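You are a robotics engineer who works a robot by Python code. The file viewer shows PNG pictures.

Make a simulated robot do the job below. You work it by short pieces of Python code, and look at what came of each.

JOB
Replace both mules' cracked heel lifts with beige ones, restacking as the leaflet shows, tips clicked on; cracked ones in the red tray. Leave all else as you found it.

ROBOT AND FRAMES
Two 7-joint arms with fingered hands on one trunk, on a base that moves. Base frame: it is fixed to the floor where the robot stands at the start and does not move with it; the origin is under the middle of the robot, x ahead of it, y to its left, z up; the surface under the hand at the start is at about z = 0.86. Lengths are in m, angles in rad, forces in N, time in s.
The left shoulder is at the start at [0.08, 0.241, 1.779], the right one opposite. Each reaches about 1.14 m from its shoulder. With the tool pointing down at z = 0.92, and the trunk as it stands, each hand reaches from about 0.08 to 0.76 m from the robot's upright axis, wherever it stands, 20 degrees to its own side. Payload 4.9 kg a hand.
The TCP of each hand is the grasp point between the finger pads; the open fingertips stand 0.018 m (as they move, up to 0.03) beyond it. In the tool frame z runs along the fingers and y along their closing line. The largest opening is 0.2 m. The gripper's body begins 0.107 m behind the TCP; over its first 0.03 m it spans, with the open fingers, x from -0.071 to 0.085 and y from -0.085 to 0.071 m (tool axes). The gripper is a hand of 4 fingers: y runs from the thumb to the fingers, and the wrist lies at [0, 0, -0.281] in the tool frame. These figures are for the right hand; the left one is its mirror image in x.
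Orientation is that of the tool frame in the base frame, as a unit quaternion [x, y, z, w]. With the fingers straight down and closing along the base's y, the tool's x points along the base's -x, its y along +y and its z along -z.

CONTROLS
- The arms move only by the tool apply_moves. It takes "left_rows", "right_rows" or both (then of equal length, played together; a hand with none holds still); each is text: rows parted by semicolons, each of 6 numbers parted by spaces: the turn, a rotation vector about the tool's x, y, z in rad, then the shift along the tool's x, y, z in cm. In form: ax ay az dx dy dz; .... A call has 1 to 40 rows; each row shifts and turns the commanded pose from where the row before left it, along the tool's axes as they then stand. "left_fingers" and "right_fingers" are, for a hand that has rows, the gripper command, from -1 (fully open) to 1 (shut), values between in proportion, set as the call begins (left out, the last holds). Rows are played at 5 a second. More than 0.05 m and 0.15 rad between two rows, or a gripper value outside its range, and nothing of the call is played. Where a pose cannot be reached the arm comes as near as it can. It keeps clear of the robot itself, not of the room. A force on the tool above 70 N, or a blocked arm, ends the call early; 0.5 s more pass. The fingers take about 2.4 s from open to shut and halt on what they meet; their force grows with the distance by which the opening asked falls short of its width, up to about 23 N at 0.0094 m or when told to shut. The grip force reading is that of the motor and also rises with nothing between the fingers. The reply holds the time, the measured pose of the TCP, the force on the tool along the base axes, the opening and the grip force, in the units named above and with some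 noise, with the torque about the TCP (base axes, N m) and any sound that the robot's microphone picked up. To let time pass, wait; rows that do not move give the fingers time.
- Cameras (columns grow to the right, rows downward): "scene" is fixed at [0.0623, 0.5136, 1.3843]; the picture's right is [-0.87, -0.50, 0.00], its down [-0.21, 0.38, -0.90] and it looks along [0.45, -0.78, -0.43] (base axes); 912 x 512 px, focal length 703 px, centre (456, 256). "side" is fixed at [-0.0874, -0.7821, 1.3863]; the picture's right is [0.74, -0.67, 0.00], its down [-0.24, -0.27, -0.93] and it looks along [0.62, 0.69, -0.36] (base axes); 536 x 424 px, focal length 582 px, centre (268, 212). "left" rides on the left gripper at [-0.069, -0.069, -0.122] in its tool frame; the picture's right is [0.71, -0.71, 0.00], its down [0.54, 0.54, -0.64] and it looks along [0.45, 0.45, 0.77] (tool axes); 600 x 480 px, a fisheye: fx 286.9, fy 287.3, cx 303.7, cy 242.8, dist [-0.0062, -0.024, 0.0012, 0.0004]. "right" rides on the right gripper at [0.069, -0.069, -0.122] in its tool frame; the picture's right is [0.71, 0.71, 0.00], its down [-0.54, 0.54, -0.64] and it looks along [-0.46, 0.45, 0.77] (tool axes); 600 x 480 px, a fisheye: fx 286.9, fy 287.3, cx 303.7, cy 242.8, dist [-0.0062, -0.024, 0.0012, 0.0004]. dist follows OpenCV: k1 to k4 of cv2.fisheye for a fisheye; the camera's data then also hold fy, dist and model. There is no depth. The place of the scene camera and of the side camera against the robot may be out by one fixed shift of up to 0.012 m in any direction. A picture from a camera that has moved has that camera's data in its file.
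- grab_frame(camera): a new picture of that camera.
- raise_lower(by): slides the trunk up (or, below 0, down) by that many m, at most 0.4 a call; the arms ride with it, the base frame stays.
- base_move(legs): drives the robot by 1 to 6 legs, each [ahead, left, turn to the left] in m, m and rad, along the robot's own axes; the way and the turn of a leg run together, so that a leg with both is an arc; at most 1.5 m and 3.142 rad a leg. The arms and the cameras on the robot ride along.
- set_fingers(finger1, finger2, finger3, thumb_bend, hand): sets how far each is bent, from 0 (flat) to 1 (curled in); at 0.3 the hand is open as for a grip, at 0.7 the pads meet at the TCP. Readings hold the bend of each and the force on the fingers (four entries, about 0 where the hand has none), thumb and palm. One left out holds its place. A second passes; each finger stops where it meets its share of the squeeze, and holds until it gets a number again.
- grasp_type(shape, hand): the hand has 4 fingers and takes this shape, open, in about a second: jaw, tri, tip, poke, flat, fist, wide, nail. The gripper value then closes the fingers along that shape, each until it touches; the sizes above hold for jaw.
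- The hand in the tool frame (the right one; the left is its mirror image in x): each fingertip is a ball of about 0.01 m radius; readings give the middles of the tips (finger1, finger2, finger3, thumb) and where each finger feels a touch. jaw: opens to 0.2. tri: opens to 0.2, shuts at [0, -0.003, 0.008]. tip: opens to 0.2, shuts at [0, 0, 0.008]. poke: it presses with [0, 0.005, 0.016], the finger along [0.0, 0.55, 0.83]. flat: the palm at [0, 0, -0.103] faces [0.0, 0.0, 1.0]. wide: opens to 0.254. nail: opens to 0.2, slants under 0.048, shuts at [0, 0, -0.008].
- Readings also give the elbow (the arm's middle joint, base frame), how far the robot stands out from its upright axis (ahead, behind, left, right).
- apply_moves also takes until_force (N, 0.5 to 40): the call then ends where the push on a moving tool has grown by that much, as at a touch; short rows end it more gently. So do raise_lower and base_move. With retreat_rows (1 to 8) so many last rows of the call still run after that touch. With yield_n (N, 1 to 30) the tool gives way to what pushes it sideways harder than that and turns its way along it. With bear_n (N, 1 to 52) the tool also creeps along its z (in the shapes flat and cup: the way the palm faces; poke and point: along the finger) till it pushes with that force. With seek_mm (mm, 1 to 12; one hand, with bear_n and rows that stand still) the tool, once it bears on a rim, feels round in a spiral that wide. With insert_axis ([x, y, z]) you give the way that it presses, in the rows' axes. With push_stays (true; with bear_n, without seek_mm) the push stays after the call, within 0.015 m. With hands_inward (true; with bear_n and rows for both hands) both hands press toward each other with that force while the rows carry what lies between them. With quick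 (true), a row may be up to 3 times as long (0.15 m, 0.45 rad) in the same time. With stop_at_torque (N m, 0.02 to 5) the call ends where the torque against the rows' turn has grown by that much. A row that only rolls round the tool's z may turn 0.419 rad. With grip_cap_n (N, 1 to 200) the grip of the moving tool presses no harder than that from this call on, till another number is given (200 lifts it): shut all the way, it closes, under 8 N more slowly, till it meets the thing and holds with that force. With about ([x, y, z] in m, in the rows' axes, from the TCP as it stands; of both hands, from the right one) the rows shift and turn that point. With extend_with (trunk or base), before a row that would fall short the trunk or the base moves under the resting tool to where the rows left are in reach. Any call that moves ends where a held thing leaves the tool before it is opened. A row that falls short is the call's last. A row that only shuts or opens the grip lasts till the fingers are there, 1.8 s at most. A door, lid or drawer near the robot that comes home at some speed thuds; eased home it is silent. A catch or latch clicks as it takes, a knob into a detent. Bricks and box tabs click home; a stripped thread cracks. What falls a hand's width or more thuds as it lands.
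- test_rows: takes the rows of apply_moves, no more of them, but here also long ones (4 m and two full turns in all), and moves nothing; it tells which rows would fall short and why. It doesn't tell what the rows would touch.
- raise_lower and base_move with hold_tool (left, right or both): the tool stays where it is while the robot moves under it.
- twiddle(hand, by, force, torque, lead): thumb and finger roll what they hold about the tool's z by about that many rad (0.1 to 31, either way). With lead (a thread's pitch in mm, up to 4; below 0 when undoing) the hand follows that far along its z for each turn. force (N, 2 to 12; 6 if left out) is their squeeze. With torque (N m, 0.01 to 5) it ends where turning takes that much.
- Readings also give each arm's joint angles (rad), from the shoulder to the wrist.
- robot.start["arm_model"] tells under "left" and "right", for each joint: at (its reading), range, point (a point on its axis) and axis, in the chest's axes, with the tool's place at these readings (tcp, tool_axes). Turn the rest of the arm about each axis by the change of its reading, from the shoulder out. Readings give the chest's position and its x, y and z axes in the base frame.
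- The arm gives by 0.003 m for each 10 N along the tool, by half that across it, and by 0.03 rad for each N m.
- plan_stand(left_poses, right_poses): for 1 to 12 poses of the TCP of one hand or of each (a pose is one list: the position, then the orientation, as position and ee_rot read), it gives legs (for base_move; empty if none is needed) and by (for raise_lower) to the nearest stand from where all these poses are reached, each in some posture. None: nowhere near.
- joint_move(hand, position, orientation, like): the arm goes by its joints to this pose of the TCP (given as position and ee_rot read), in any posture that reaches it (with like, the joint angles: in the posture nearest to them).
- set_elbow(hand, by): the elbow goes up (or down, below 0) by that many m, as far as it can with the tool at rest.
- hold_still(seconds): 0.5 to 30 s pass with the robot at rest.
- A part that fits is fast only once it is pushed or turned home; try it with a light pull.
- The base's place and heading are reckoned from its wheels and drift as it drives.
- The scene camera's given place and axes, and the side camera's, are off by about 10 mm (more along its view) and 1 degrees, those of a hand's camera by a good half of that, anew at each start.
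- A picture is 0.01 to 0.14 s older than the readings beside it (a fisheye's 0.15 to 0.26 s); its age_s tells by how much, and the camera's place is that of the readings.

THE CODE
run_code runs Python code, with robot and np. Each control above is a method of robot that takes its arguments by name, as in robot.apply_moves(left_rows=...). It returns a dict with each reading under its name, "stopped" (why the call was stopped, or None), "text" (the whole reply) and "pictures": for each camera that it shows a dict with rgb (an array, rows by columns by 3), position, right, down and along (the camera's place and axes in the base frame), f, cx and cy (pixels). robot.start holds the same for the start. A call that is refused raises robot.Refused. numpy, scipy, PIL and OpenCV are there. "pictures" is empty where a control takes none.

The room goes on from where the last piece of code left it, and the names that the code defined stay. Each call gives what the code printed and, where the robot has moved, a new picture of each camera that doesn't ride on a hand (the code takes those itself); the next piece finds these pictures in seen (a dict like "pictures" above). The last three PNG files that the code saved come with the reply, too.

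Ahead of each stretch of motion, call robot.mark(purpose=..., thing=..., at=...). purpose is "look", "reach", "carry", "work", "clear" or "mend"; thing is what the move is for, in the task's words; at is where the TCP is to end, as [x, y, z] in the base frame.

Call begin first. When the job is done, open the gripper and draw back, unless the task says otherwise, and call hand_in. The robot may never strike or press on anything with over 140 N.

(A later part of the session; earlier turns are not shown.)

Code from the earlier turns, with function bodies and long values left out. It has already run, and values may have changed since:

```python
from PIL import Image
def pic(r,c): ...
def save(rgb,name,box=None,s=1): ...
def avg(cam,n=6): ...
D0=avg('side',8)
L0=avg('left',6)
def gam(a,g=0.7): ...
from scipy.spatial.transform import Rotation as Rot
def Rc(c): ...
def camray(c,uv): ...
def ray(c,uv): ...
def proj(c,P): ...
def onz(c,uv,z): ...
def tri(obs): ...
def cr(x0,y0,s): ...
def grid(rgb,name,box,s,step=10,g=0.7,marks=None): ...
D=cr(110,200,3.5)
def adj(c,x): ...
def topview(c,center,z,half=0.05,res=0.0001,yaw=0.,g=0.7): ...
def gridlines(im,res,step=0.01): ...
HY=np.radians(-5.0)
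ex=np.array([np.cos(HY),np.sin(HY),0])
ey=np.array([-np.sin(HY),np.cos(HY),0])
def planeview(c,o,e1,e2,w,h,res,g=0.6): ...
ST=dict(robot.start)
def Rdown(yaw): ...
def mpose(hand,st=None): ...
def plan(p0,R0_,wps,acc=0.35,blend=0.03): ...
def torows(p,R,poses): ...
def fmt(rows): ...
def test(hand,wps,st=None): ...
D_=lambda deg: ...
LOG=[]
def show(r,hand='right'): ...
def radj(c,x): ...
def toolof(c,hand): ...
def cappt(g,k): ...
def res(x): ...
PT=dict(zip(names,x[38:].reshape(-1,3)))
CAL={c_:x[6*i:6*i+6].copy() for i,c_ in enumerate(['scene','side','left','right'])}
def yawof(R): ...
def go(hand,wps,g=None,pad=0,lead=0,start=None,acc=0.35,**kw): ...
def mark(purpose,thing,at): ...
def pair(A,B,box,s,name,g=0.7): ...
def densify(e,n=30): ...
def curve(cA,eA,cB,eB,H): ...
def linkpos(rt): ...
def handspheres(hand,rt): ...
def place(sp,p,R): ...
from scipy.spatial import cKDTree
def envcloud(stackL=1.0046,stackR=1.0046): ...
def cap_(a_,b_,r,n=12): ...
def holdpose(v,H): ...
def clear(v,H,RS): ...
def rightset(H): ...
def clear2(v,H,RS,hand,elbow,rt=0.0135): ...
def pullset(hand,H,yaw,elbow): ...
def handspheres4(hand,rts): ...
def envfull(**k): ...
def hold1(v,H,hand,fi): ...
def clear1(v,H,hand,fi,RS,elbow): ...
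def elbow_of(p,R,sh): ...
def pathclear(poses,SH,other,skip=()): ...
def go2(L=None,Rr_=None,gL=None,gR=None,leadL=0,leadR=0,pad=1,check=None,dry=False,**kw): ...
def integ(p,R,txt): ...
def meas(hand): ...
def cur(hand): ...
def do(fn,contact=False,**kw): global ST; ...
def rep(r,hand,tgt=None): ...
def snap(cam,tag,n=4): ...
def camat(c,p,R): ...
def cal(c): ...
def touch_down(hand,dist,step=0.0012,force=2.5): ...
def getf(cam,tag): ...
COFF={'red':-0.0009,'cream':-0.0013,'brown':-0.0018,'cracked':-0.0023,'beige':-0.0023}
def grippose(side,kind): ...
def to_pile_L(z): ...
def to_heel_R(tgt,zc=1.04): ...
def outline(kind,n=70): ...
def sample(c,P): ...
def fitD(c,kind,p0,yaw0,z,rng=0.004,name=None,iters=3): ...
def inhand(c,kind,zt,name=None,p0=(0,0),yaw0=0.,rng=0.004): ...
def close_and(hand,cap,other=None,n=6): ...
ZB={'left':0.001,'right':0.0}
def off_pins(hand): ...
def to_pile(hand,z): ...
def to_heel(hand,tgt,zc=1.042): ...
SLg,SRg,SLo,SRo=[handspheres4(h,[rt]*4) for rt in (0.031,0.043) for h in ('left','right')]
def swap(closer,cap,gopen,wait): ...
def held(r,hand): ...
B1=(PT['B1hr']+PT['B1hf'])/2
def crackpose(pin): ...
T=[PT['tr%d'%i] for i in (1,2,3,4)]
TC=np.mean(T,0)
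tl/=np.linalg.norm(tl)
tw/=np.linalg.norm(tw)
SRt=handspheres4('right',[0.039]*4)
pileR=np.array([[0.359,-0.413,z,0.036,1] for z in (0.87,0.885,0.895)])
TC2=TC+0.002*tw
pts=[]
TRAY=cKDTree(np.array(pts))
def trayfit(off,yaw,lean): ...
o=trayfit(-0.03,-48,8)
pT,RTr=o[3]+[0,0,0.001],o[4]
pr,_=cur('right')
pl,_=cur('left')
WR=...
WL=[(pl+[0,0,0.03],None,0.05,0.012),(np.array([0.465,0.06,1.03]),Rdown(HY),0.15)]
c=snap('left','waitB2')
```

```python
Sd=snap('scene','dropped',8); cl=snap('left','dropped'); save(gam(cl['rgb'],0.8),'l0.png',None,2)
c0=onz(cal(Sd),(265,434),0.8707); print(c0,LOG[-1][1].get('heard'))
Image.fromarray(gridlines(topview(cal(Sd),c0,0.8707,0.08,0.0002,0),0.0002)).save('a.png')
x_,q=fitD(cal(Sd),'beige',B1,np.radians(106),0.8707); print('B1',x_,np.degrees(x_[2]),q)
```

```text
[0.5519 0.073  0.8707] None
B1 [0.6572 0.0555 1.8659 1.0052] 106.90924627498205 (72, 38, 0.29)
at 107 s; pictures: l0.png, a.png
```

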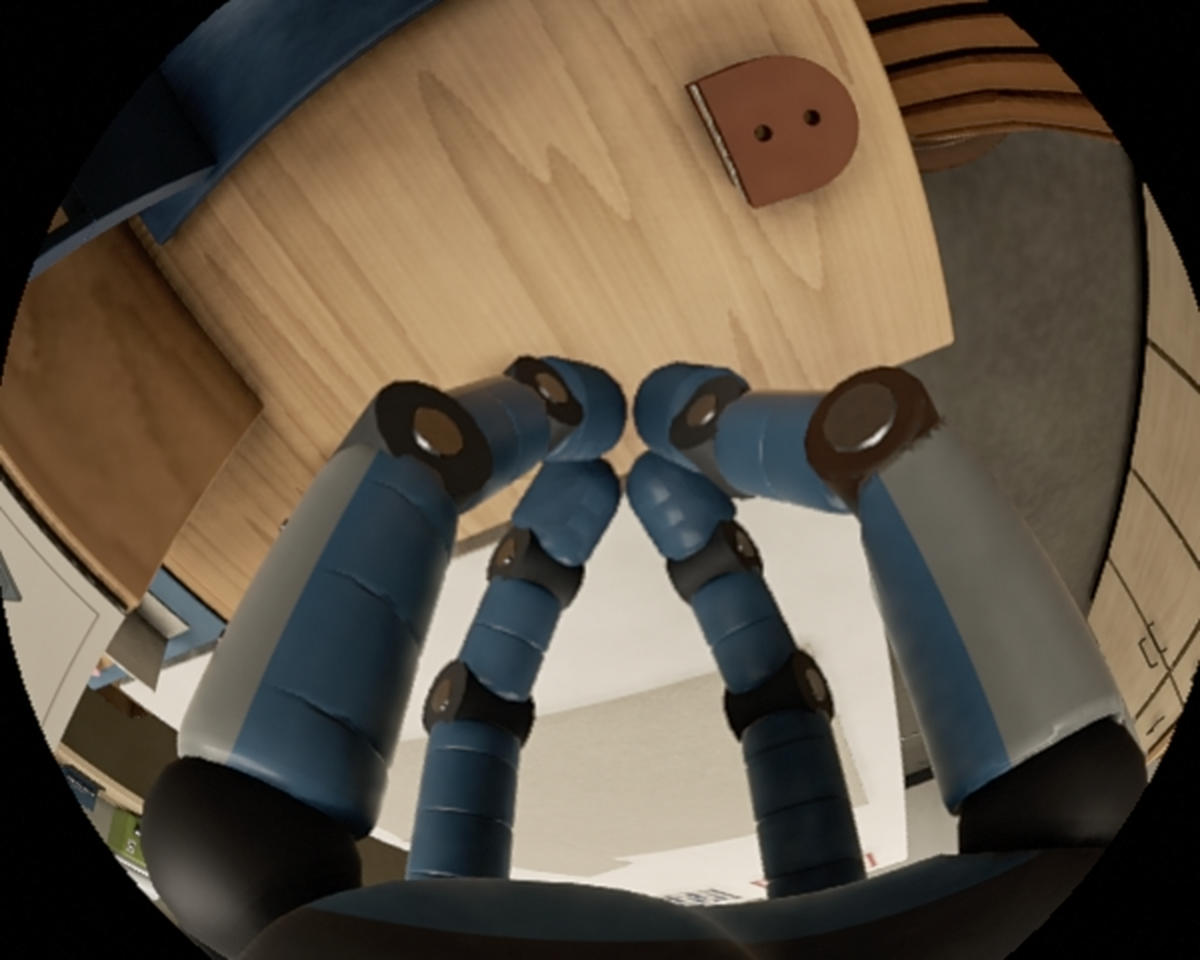

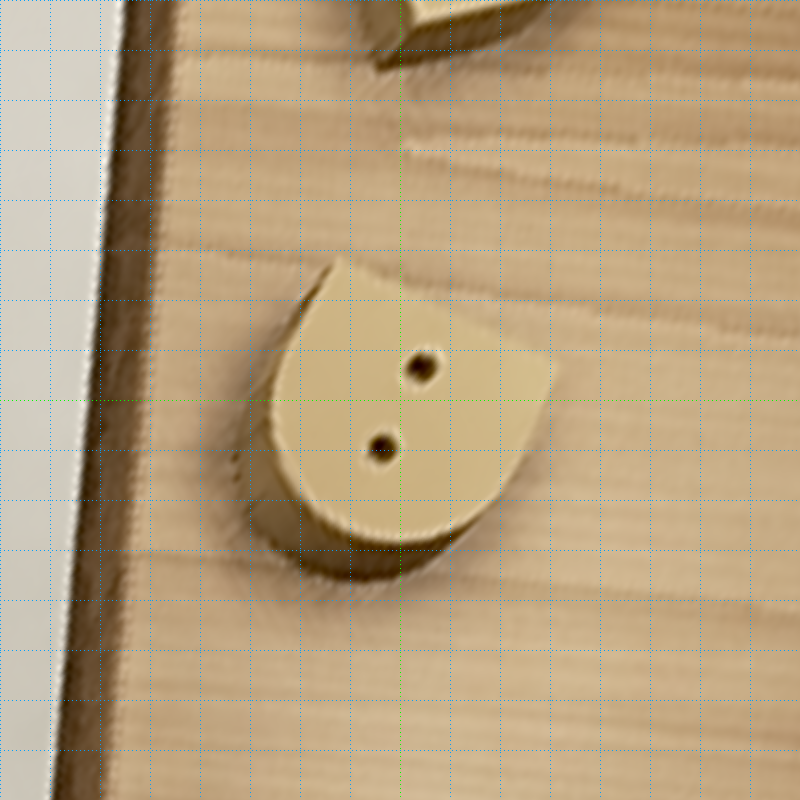

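```python
print('white table corner',tri([(radj(L0,CAL['left']),(318,200.5)),(radj(D0,CAL['side']),D(143,285))]))
y2=np.radians(-26); B2=np.array([0.5508,0.0722,0]); g2=B2+COFF['beige']*np.array([np.cos(y2),np.sin(y2),0])
WR=[(np.array([0.47,-0.47,1.02]),RTr,0.2,0.06),(pT+[0,0,0.04],None,0.18),(pT,None,0.05)]
WL=[(g2+[-0.005,-0.003,0.95],Rdown(y2),0.12,0.02),(g2+[0,0,0.915],None,0.08)]
mark('carry',"right mule's cracked lift",pT)
r=go2(WL,WR,gL=0.38,pad=2,check=(SLo,SRt))
c=snap('right','trayR'); save(gam(c['rgb'],0.8),'r0.png',None,2)
c=snap('left','hoverB2b'); xB2,q=fitD(cal(c),'beige',B2,y2,0.8707+ZB['left'],name='a.png'); print(xB2,np.degrees(xB2[2]),q)
```

```text
white table corner (array([0.4332, 0.1405, 0.8589]), [np.float64(0.6), np.float64(0.6)])
rows 15 hand-hand [188, 206, 240, 282, 320, 342, 360, 368, 371, 373, 373, 373, 374, 374, 374]
env [(84, 25), (82, 39), (79, 54), (77, 67), (71, 81), (62, 82), (59, 55), (57, 36), (42, 27), (35, 18), (35, 10), (35, 5), (35, 2), (35, 2), (35, 2)]
left t 110.0 stop=None est [0.5495 0.0729 0.9159] meas-est [ 0.6 -0.3  0.8] err [ 0.7 -0.3  0.9] yaw -25.94 tilt [0.0004 0.002 ]
   F [0.3, 0.0, 0.5] mean [0.06, -0.42, 0.15] T [0.02, -0.04, -0.01] w 0.0618 gf 0.0 ff [0.1, 0.0, 0.0, 0.0, 0.1, 0.0]
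   tips [[-0.0406, 0.0, 0.0075], [-0.0005, 0.0413, 0.0077], [0.0406, -0.0001, 0.0075], [-0.0005, -0.0404, 0.0076]] 
   touch None
right t 110.0 stop=None est [ 0.4764 -0.4943  0.8932] meas-est [ 0.2 -0.5  0.2] err [ 0.4 -0.8  0.2] yaw -48.38 tilt [-0.0083 -0.1388]
   F [0.0, 0.3, -0.1] mean [0.17, -0.46, -0.52] T [-0.01, 0.0, -0.01] w 0.035 gf 7.0 ff [0.0, 6.9, 0.0, 0.0, 7.0, 0.0]
   tips [[0.039, -0.0006, 0.0063], [0.0012, 0.0363, 0.0096], [-0.0339, 0.0004, 0.0046], [0.0005, -0.0312, 0.0089]] 
   touch [None, [0.0004, 0.0283, 0.009], None, [-0.0015, -0.0232, 0.0083]]
[ 0.5495  0.073  -0.4563  1.0036] -26.146184935420912 (66, 57, 0.11)
at 110 s; pictures: scene, side, r0.png, a.png
```

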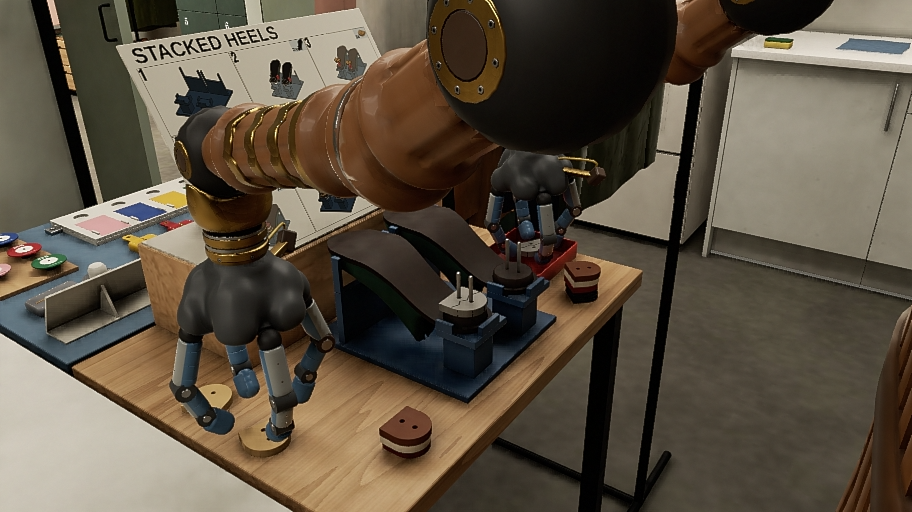

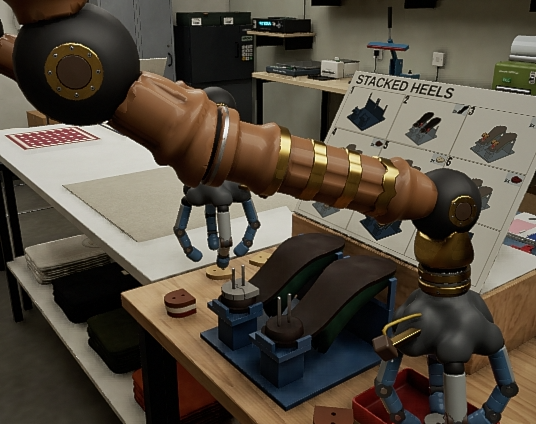

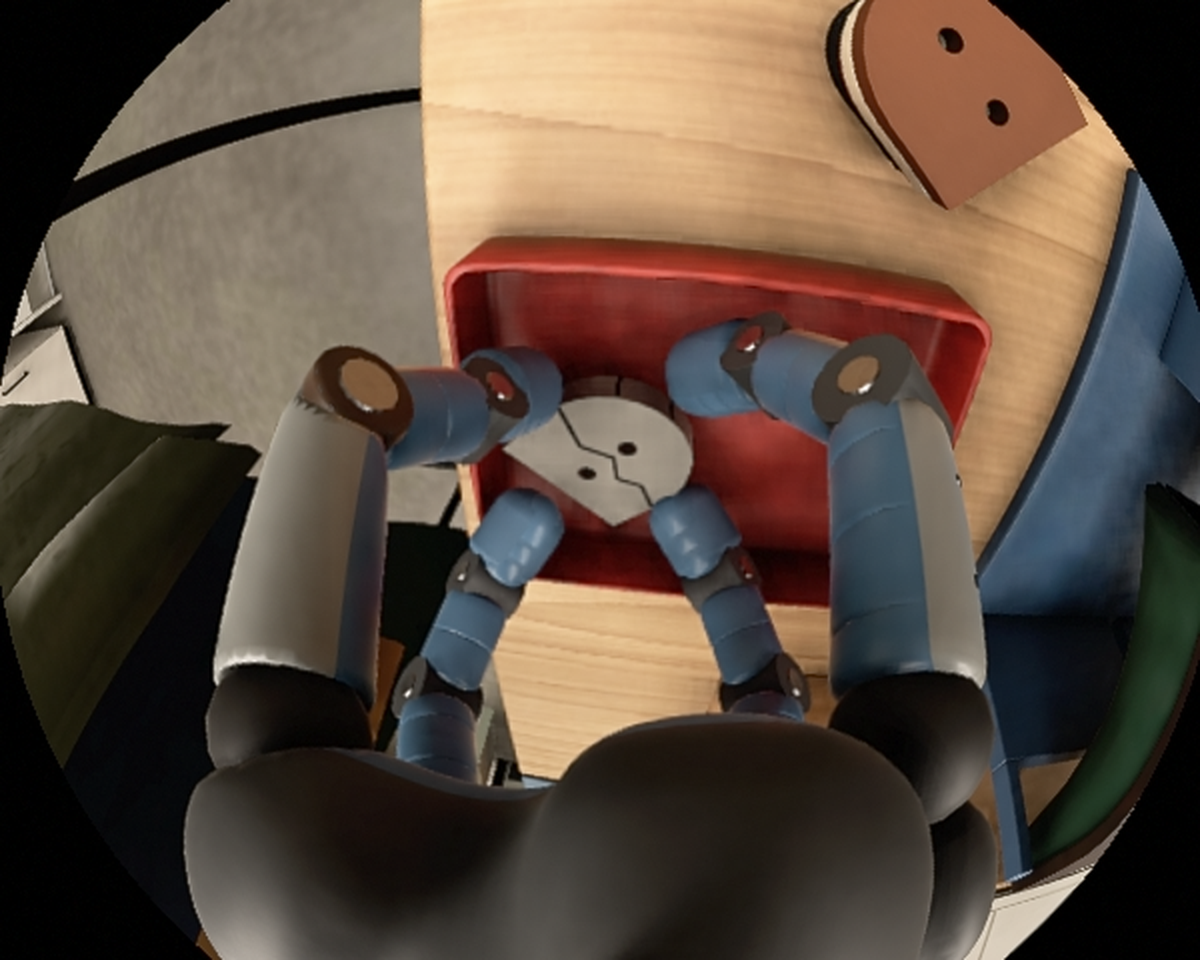

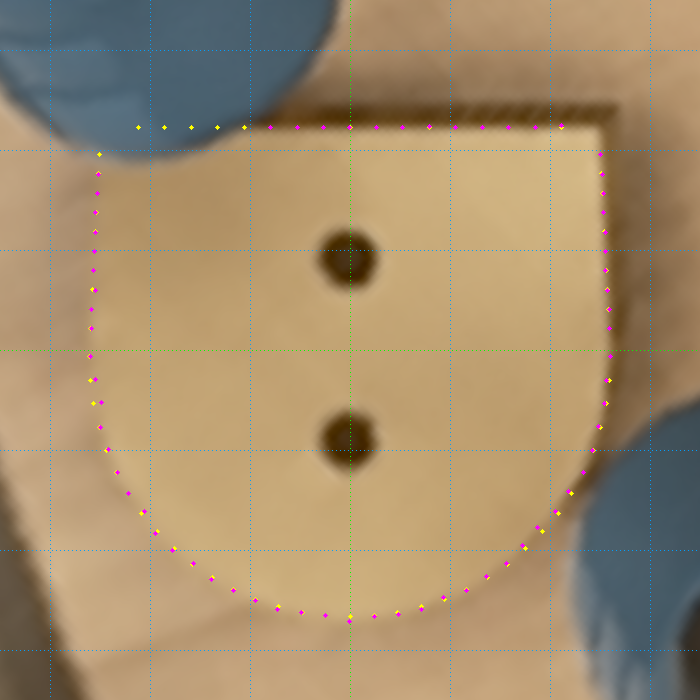

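```python
RT=Rot.from_rotvec(np.radians(-9.5)*ey).as_matrix()@Rdown(HY)
def crackpose(pin,z=0.9638): return np.array([pin[0],pin[1],z])-0.008*RT[:,2]
pinL_r=np.array([0.4218,-0.1546,0]); tg=crackpose(pinL_r); pr,_=cur('right')
WR=[(pr+[0,0,0.04],None,0.1),(np.array([0.455,-0.42,1.045]),Rot.from_rotvec(np.radians(-4)*ey).as_matrix()@D_(-25),0.22,0.05),(np.array([tg[0],tg[1]-0.012,1.05]),RT,0.22,0.02),(np.array([tg[0],tg[1],1.035]),None,0.1,0.006),(tg+[0,0,0.016],None,0.08)]
mark('reach',"left mule's cracked lift",tg)
r=go2(None,WR,gR=0.41,leadR=2,pad=2,check=(SLo,SRt))
pre=snap('right','preCrackL'); x_,q=fitD(cal(pre),'cracked',pinL_r,HY,0.965,name='a.png'); print(x_,np.degrees(x_[2]),q)
save(gam(pre['rgb'],0.8),'r0.png',None,2)
```

```text
rows 21 hand-hand [374, 374, 374, 373, 369, 355, 329, 305, 275, 239, 206, 178, 157, 137, 124, 116, 115, 115, 113, 113, 113]
env [(35, 1), (35, 1), (35, 5), (35, 19), (35, 37), (35, 57), (35, 69), (35, 67), (35, 65), (35, 39), (35, 27), (35, 27), (35, 32), (35, 31), (35, 22), (35, 9), (35, 1), (35, 1), (35, 1), (35, 1), (35, 1)]
right t 114.9 stop=None est [ 0.4203 -0.1539  0.9877] meas-est [-0.1  0.5  0. ] err [-0.1  0.6  0. ] yaw -5.07 tilt [ 0.1654 -0.0146]
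   F [-0.1, 0.4, 0.7] mean [0.23, 0.17, -0.28] T [-0.01, -0.01, 0.02] w 0.059 gf 0.1 ff [0.1, 0.0, 0.0, 0.0, 0.0, 0.0]
   tips [[0.0389, 0.0006, 0.008], [0.0003, 0.0395, 0.0096], [-0.0394, 0.0002, 0.0082], [-0.0002, -0.0382, 0.008]] 
   touch None
[ 0.4199 -0.153  -0.069   1.0019] -3.9552188936287123 (47, 31, 0.11)
at 115 s; pictures: scene, side, a.png, r0.png
```

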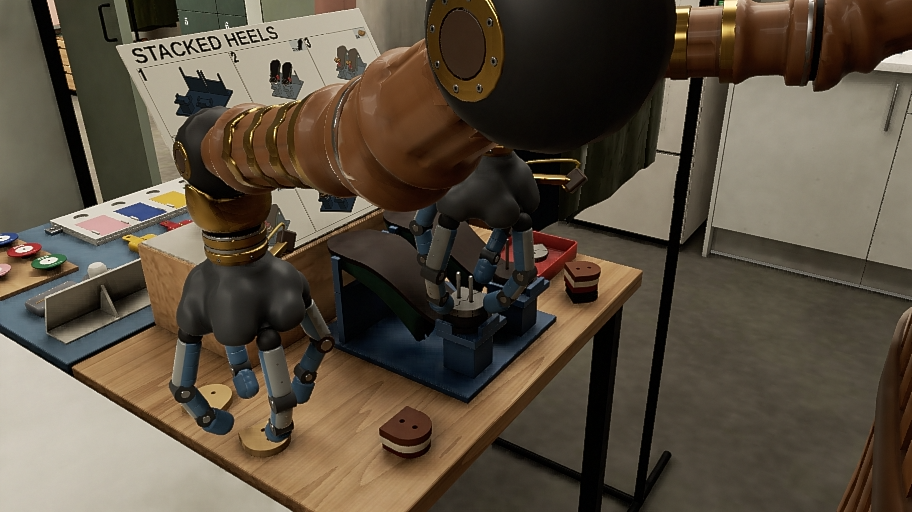

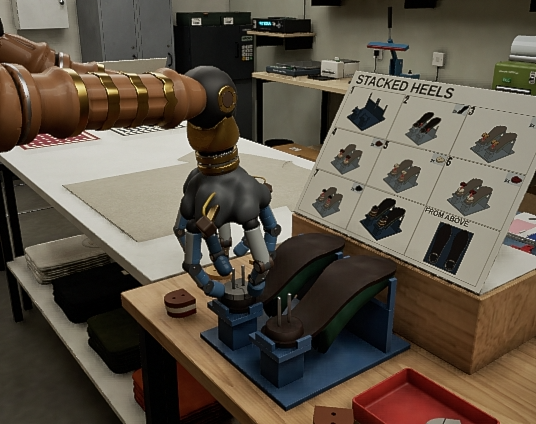

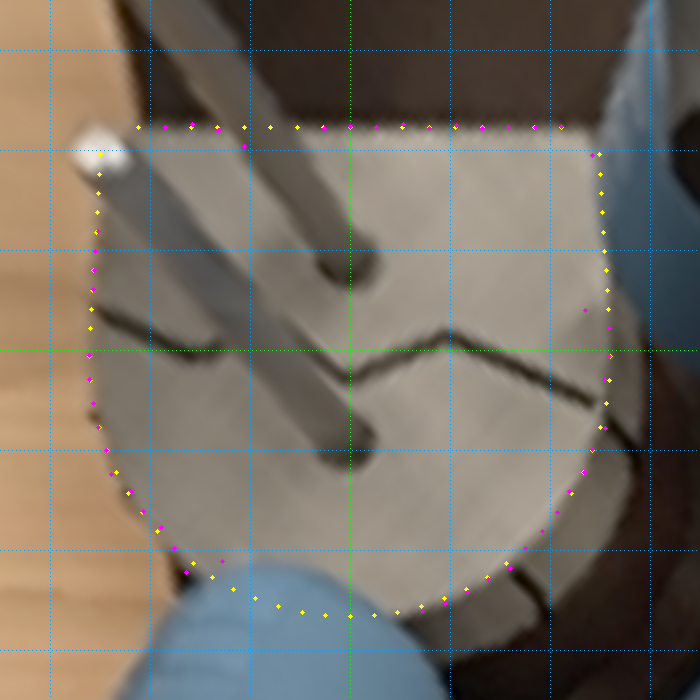

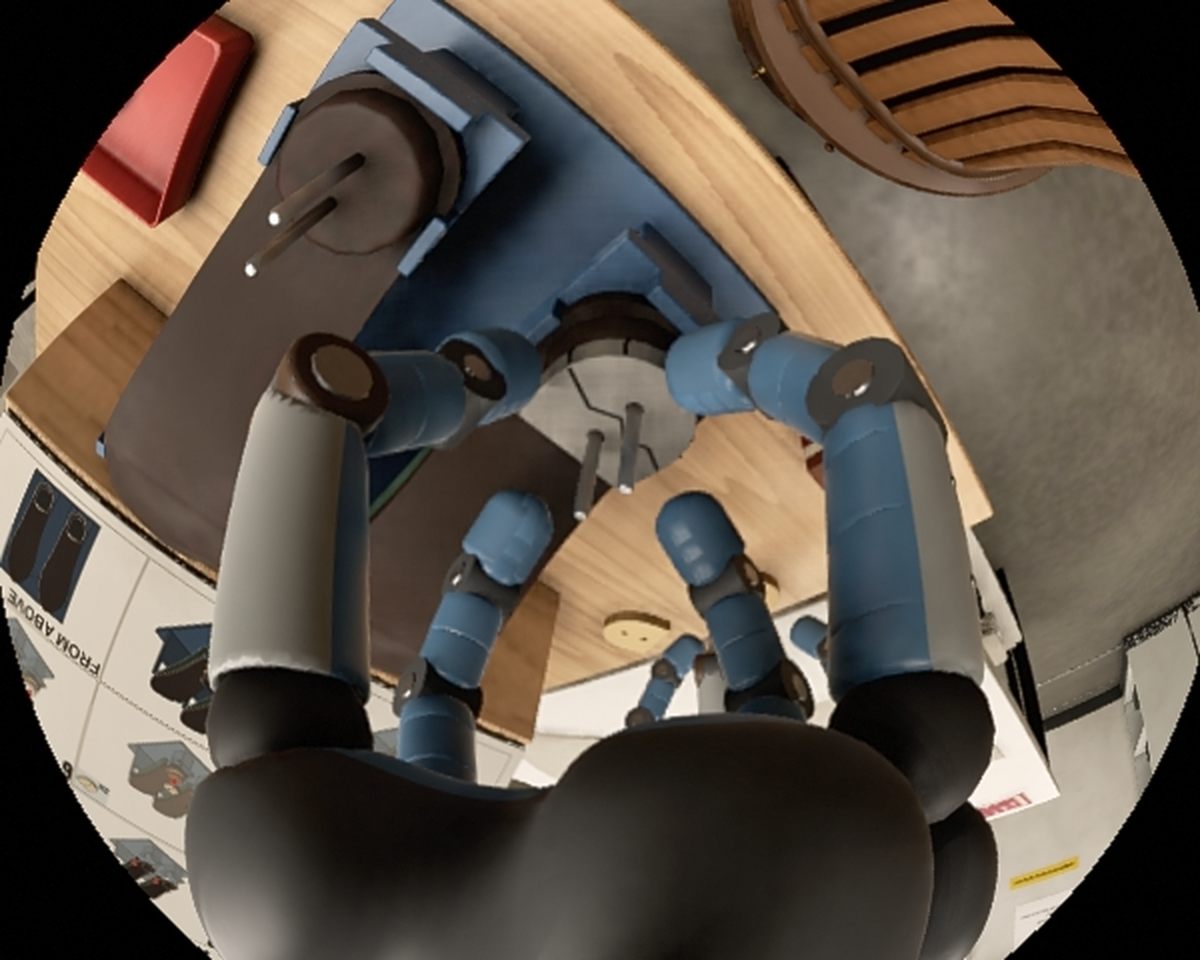

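```python
tg=crackpose(np.array([0.4199,-0.153,0])-0.0008*ex)
mark('reach',"left mule's cracked lift",tg)
r=go('right',[(tg,RT,0.03)],pad=2)
if abs(r['right_mean force'][2])<7:
    r=do(robot.set_fingers,hand='right',finger2=0.7,thumb_bend=0.7); rep(r,'right')
c=snap('right','gripCrackL'); x_,q=fitD(cal(c),'cracked',pinL_r,HY,0.965); print(x_,np.degrees(x_[2]),q); grid(c['rgb'],'r0.png',(220,130,390,300),6,10)
```

```text
right t 116.4 stop=None est [ 0.418  -0.1527  0.9718] meas-est [0.3 0.3 0.3] err [0.2 0.1 0.2] yaw -5.06 tilt [ 0.1653 -0.0144]
   F [-0.5, -0.9, 1.3] mean [-0.13, 0.06, 0.33] T [0.0, 0.02, 0.02] w 0.0588 gf 0.1 ff [1.0, 0.0, 0.1, 0.0, 0.0, 0.1]
   tips [[0.0389, 0.0006, 0.008], [0.0003, 0.0395, 0.0096], [-0.0394, 0.0002, 0.0082], [-0.0002, -0.0382, 0.008]] 
   touch [[0.0375, -0.0006, 0.0183], None, None, None]
right t 117.5 stop=None est [ 0.418  -0.1527  0.9718] meas-est [-0.4 -1.   1.5] err None yaw -5.06 tilt [ 0.1653 -0.0144]
   F [-1.3, -2.5, 3.4] mean [-0.32, -1.23, 1.35] T [-0.11, 0.01, -0.03] w 0.0359 gf 3.5 ff [0.0, 1.6, 0.0, 0.0, 4.6, 0.0]
   tips [[0.0389, 0.0006, 0.008], [0.0, 0.0355, 0.0112], [-0.0394, 0.0002, 0.0082], [0.0001, -0.0337, 0.0114]] 
   touch [None, [-0.001, 0.0299, 0.0141], None, [-0.0002, -0.026, 0.013]]
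[ 0.4206 -0.1519 -0.079   1.0126] -4.526873646192939 (58, 40, 0.18)
at 118 s; pictures: scene, side, r0.png
```

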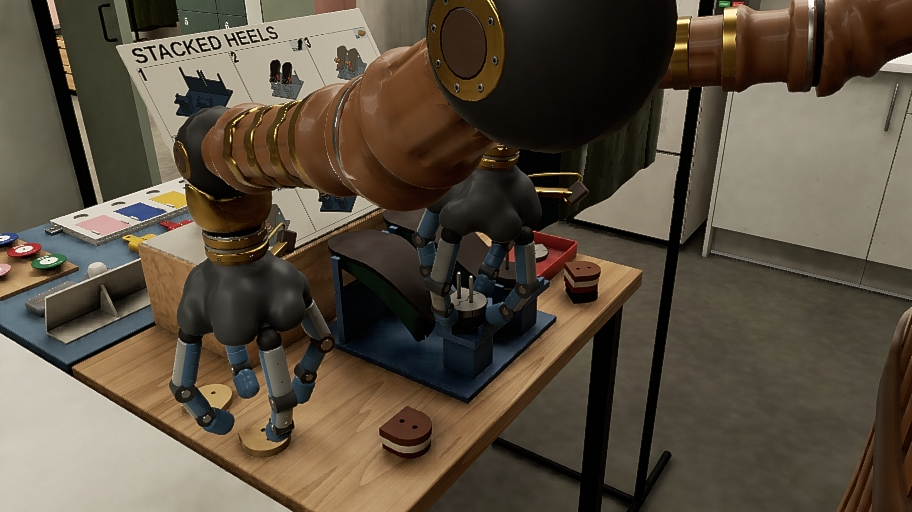

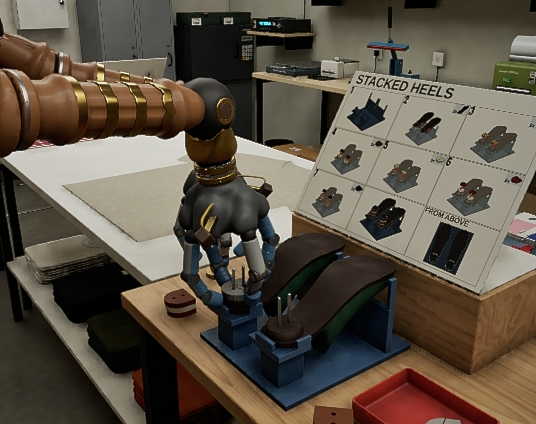

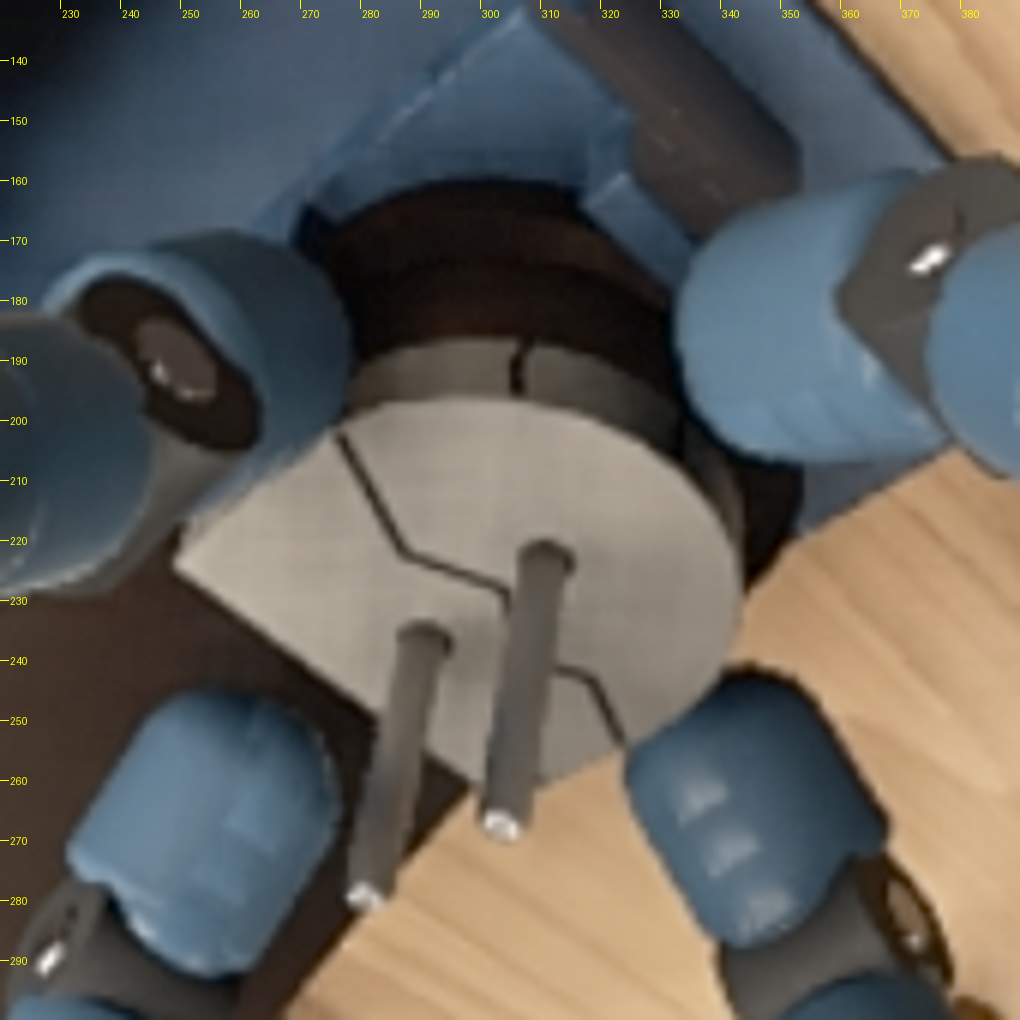

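```python
pr,_=cur('right')
mark('carry',"left mule's cracked lift",[0.48,-0.437,0.895])
r=go('right',[(pr+[0,0,0.014],None,0.02)],lead=1,pad=2)
c=snap('right','upCrackL'); x_,q=fitD(cal(c),'cracked',pinL_r,HY,0.978); print(x_,np.degrees(x_[2]),q); grid(c['rgb'],'r0.png',(220,130,390,300),6,10)
Sz=snap('scene','crackL_up',8); grid(Sz['rgb'],'s0.png',(420,220,590,335),8,10,g=0.55)
o=trayfit(0.031,42,8); print(o[:4])
```

```text
right t 119.3 stop=stopped in row 7 (right hand): the held thing left the tool; the commanded pose is now the measured one est [ 0.418  -0.153   0.9865] meas-est [ 0.1 -0.8  0. ] err [ 0.  -0.3  0.7] yaw -5.12 tilt [ 0.1662 -0.0145]
   F [-1.4, -2.4, 1.0] mean [-1.47, -2.53, 0.29] T [-0.04, 0.02, -0.02] w 0.0352 gf 1.8 ff [0.1, 0.1, 0.0, 0.0, 2.9, 0.1]
   tips [[0.0389, 0.0006, 0.008], [-0.0006, 0.0341, 0.0102], [-0.0394, 0.0002, 0.0082], [-0.0004, -0.0308, 0.0116]] 
   touch [None, None, None, [-0.0005, -0.0232, 0.0156]]
[ 0.4124 -0.1529 -0.2326  0.8332] -13.324295836298715 (50, 27, 0.26)
(0.885, 0, 0.036, array([ 0.4796, -0.4349,  0.8929]))
at 119 s; pictures: scene, side, r0.png, s0.png
```

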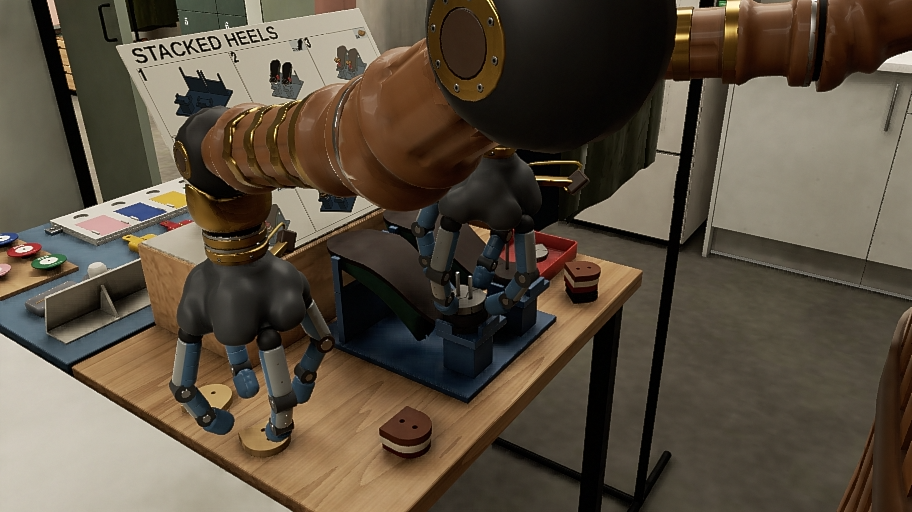

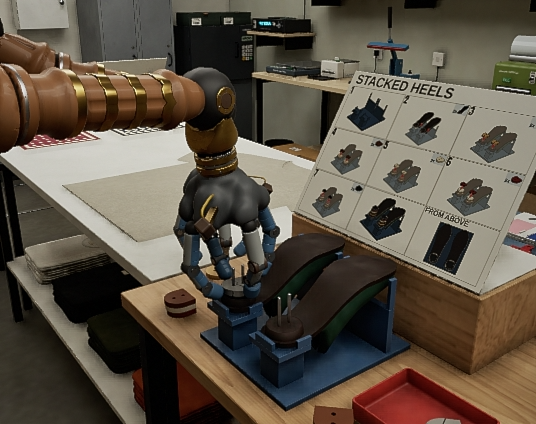

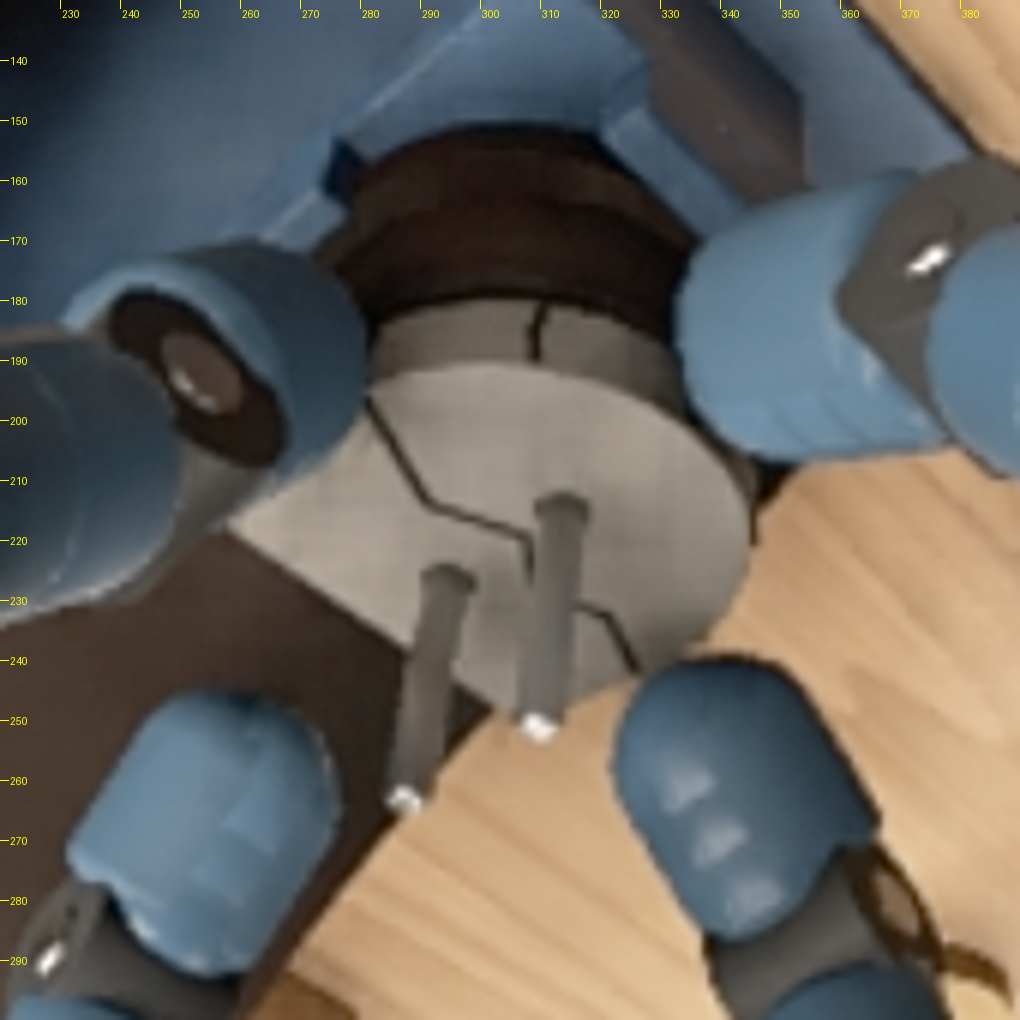

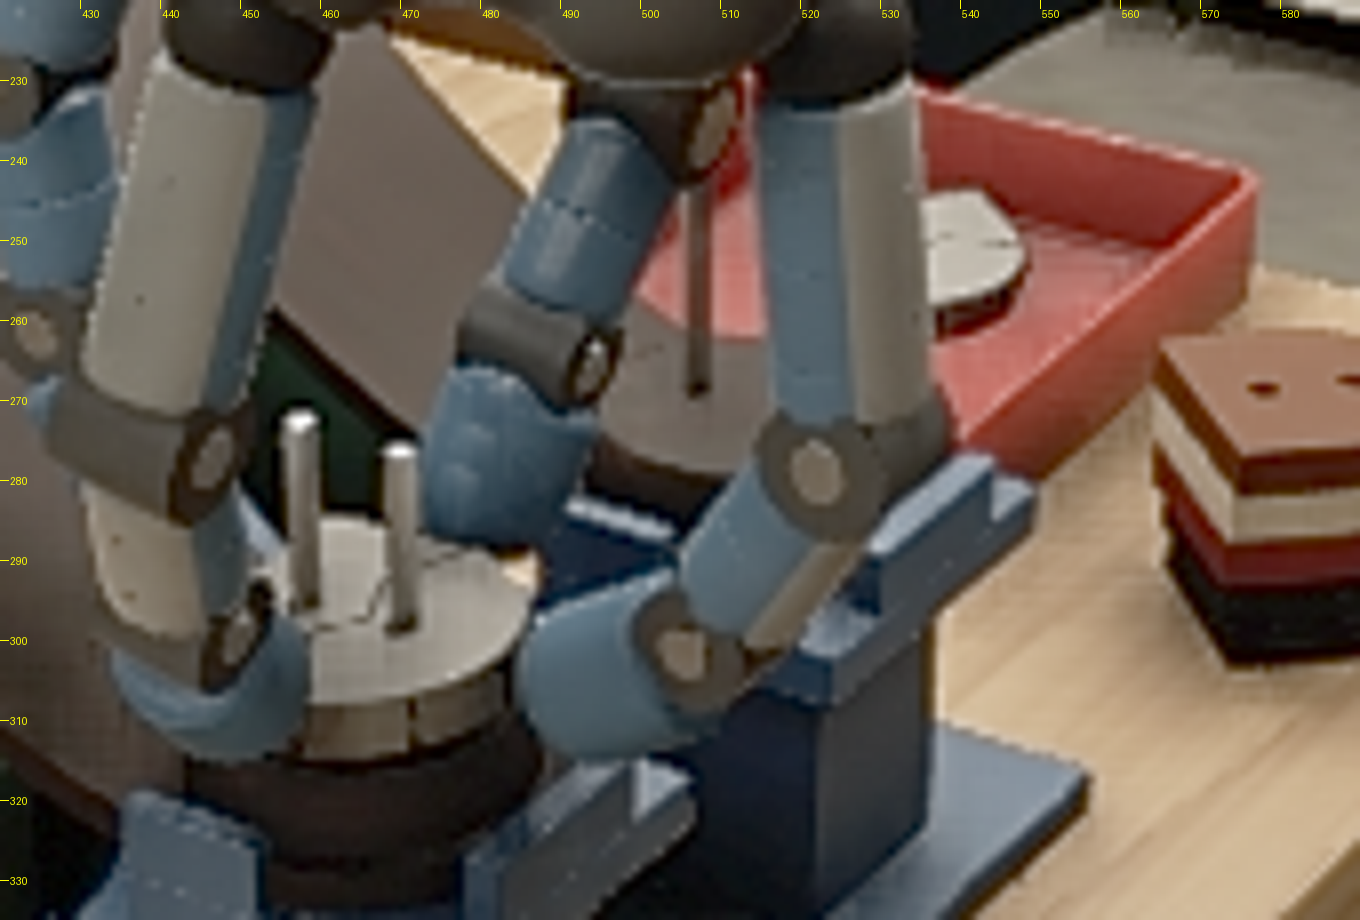

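```python
a=snap('right','ctx2'); b=snap('scene','ctx2'); c=snap('side','ctx2')
grid(a['rgb'],'a.png',(150,90,450,390),3,20)
u=proj(cal(b),[0.42,-0.153,0.97]); print(u)
grid(b['rgb'],'b.png',(int(u[0])-90,int(u[1])-80,int(u[0])+90,int(u[1])+60),5,20)
u=proj(cal(c),[0.42,-0.153,0.97]); print(u)
grid(c['rgb'],'c.png',(int(u[0])-70,int(u[1])-60,int(u[0])+70,int(u[1])+50),6,20)
print(cur('right'),cur('left'))
print(ST.keys())
```

```text
[465.8237 296.6395]
[237.9918 284.8653]
(array([ 0.418 , -0.153 ,  0.9865]), array([[-0.982 ,  0.0893,  0.1662],
       [ 0.0881,  0.996 , -0.0145],
       [-0.1669,  0.0004, -0.986 ]])) (array([0.5495, 0.0729, 0.9159]), array([[-0.8992,  0.4375,  0.0004],
       [ 0.4375,  0.8992,  0.002 ],
       [ 0.0005,  0.002 , -1.    ]]))
dict_keys(['stopped', 'text', 'clock', 'left_position', 'left_ee_rot', 'left_wrist_force', 'left_ft_torque', 'left_grip_width', 'left_grasp_force', 'left_shape', 'left_bend', 'left_finger forces', 'left_fingertips', 'left_joint angles', 'left_elbow', 'right_position', 'right_ee_rot', 'right_wrist_force', 'right_ft_torque', 'right_grip_width', 'right_grasp_force', 'right_shape', 'right_bend', 'right_finger forces', 'right_fingertips', 'right_joint angles', 'right_elbow', 'trunk travel left (down, up)', 'robot x, y, heading', 'stands out', 'chest position', 'chest axes', 'pictures', 'arm_model', "right joints allow a turn about the tool's z of", 'left_mean force', 'right_mean force', 'right_touch', "left joints allow a turn about the tool's z of", 'left_touch', 'stopped in row 8 (left hand)', 'heard', 'stopped in row 8 (right hand)', 'stopped in row 7 (right hand)', 'stopped in row 13 (left hand)'])
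at 119 s; pictures: a.png, b.png, c.png
```

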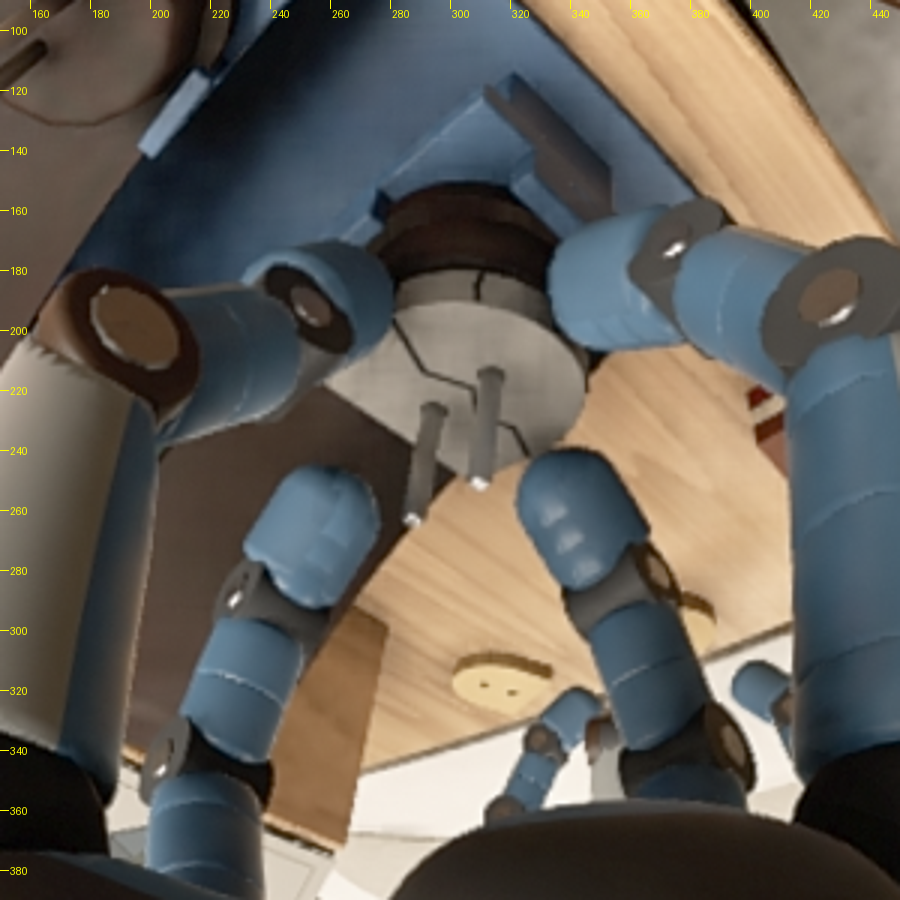

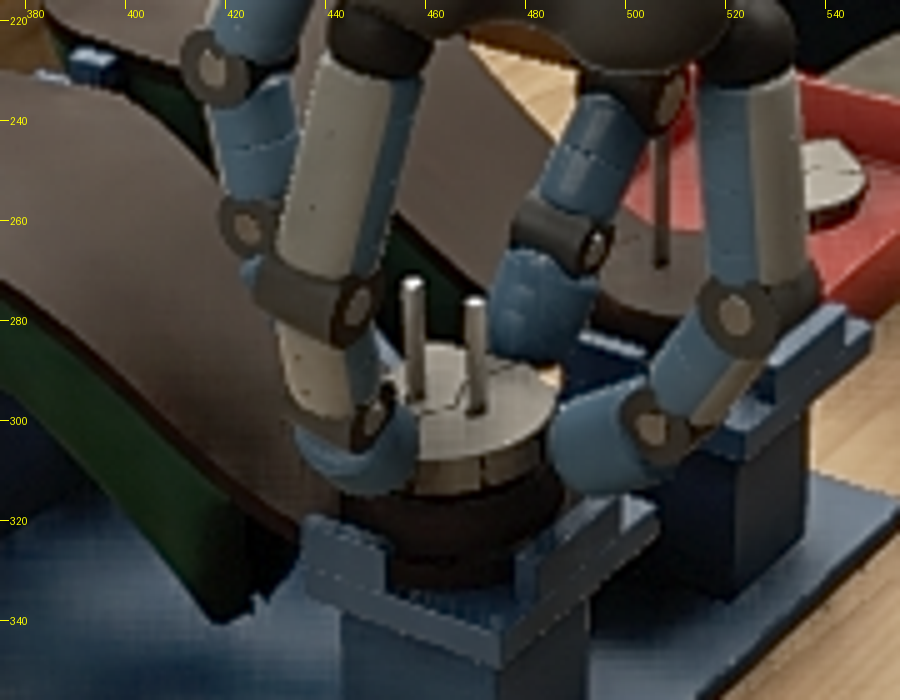

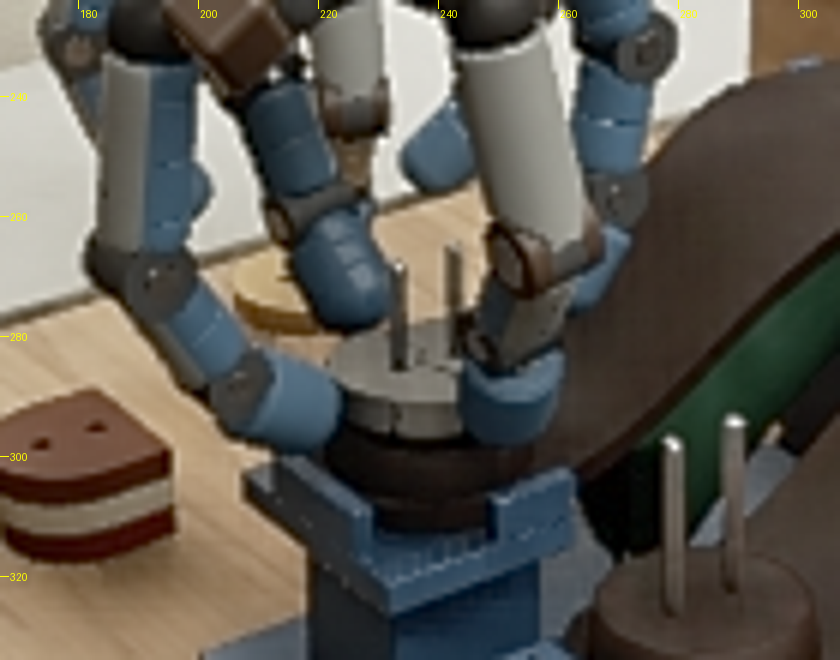

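```python
tgt=np.array([0.4183,-0.1527,0.9728])
mark('mend',"left mule's cracked heel lift",tgt)
r=go('right',[(tgt,RT,0.03)],g=0.41,lead=2,pad=1)
a=snap('right','reCrackL'); b=snap('scene','reCrackL'); c=snap('side','reCrackL')
grid(a['rgb'],'a.png',(150,90,450,390),3,20)
grid(b['rgb'],'b.png',(375,216,555,356),5,20)
grid(c['rgb'],'c.png',(167,224,307,334),6,20)
```

```text
right t 120.9 stop=None est [ 0.4184 -0.1528  0.9727] meas-est [ 0.4 -0.3 -0.1] err [ 0.1 -0.1 -0.1] yaw -5.07 tilt [ 0.1652 -0.0144]
   F [-0.1, 0.1, -0.2] mean None T [0.0, 0.03, -0.03] w 0.0601 gf 0.0 ff [0.2, 0.0, 0.1, 0.0, 0.0, 0.0]
   tips [[0.0389, 0.0006, 0.008], [-0.0002, 0.0389, 0.0077], [-0.039, 0.0001, 0.0089], [-0.0004, -0.0386, 0.0071]] 
   touch None
at 121 s; pictures: scene, side, a.png, b.png, c.png
```

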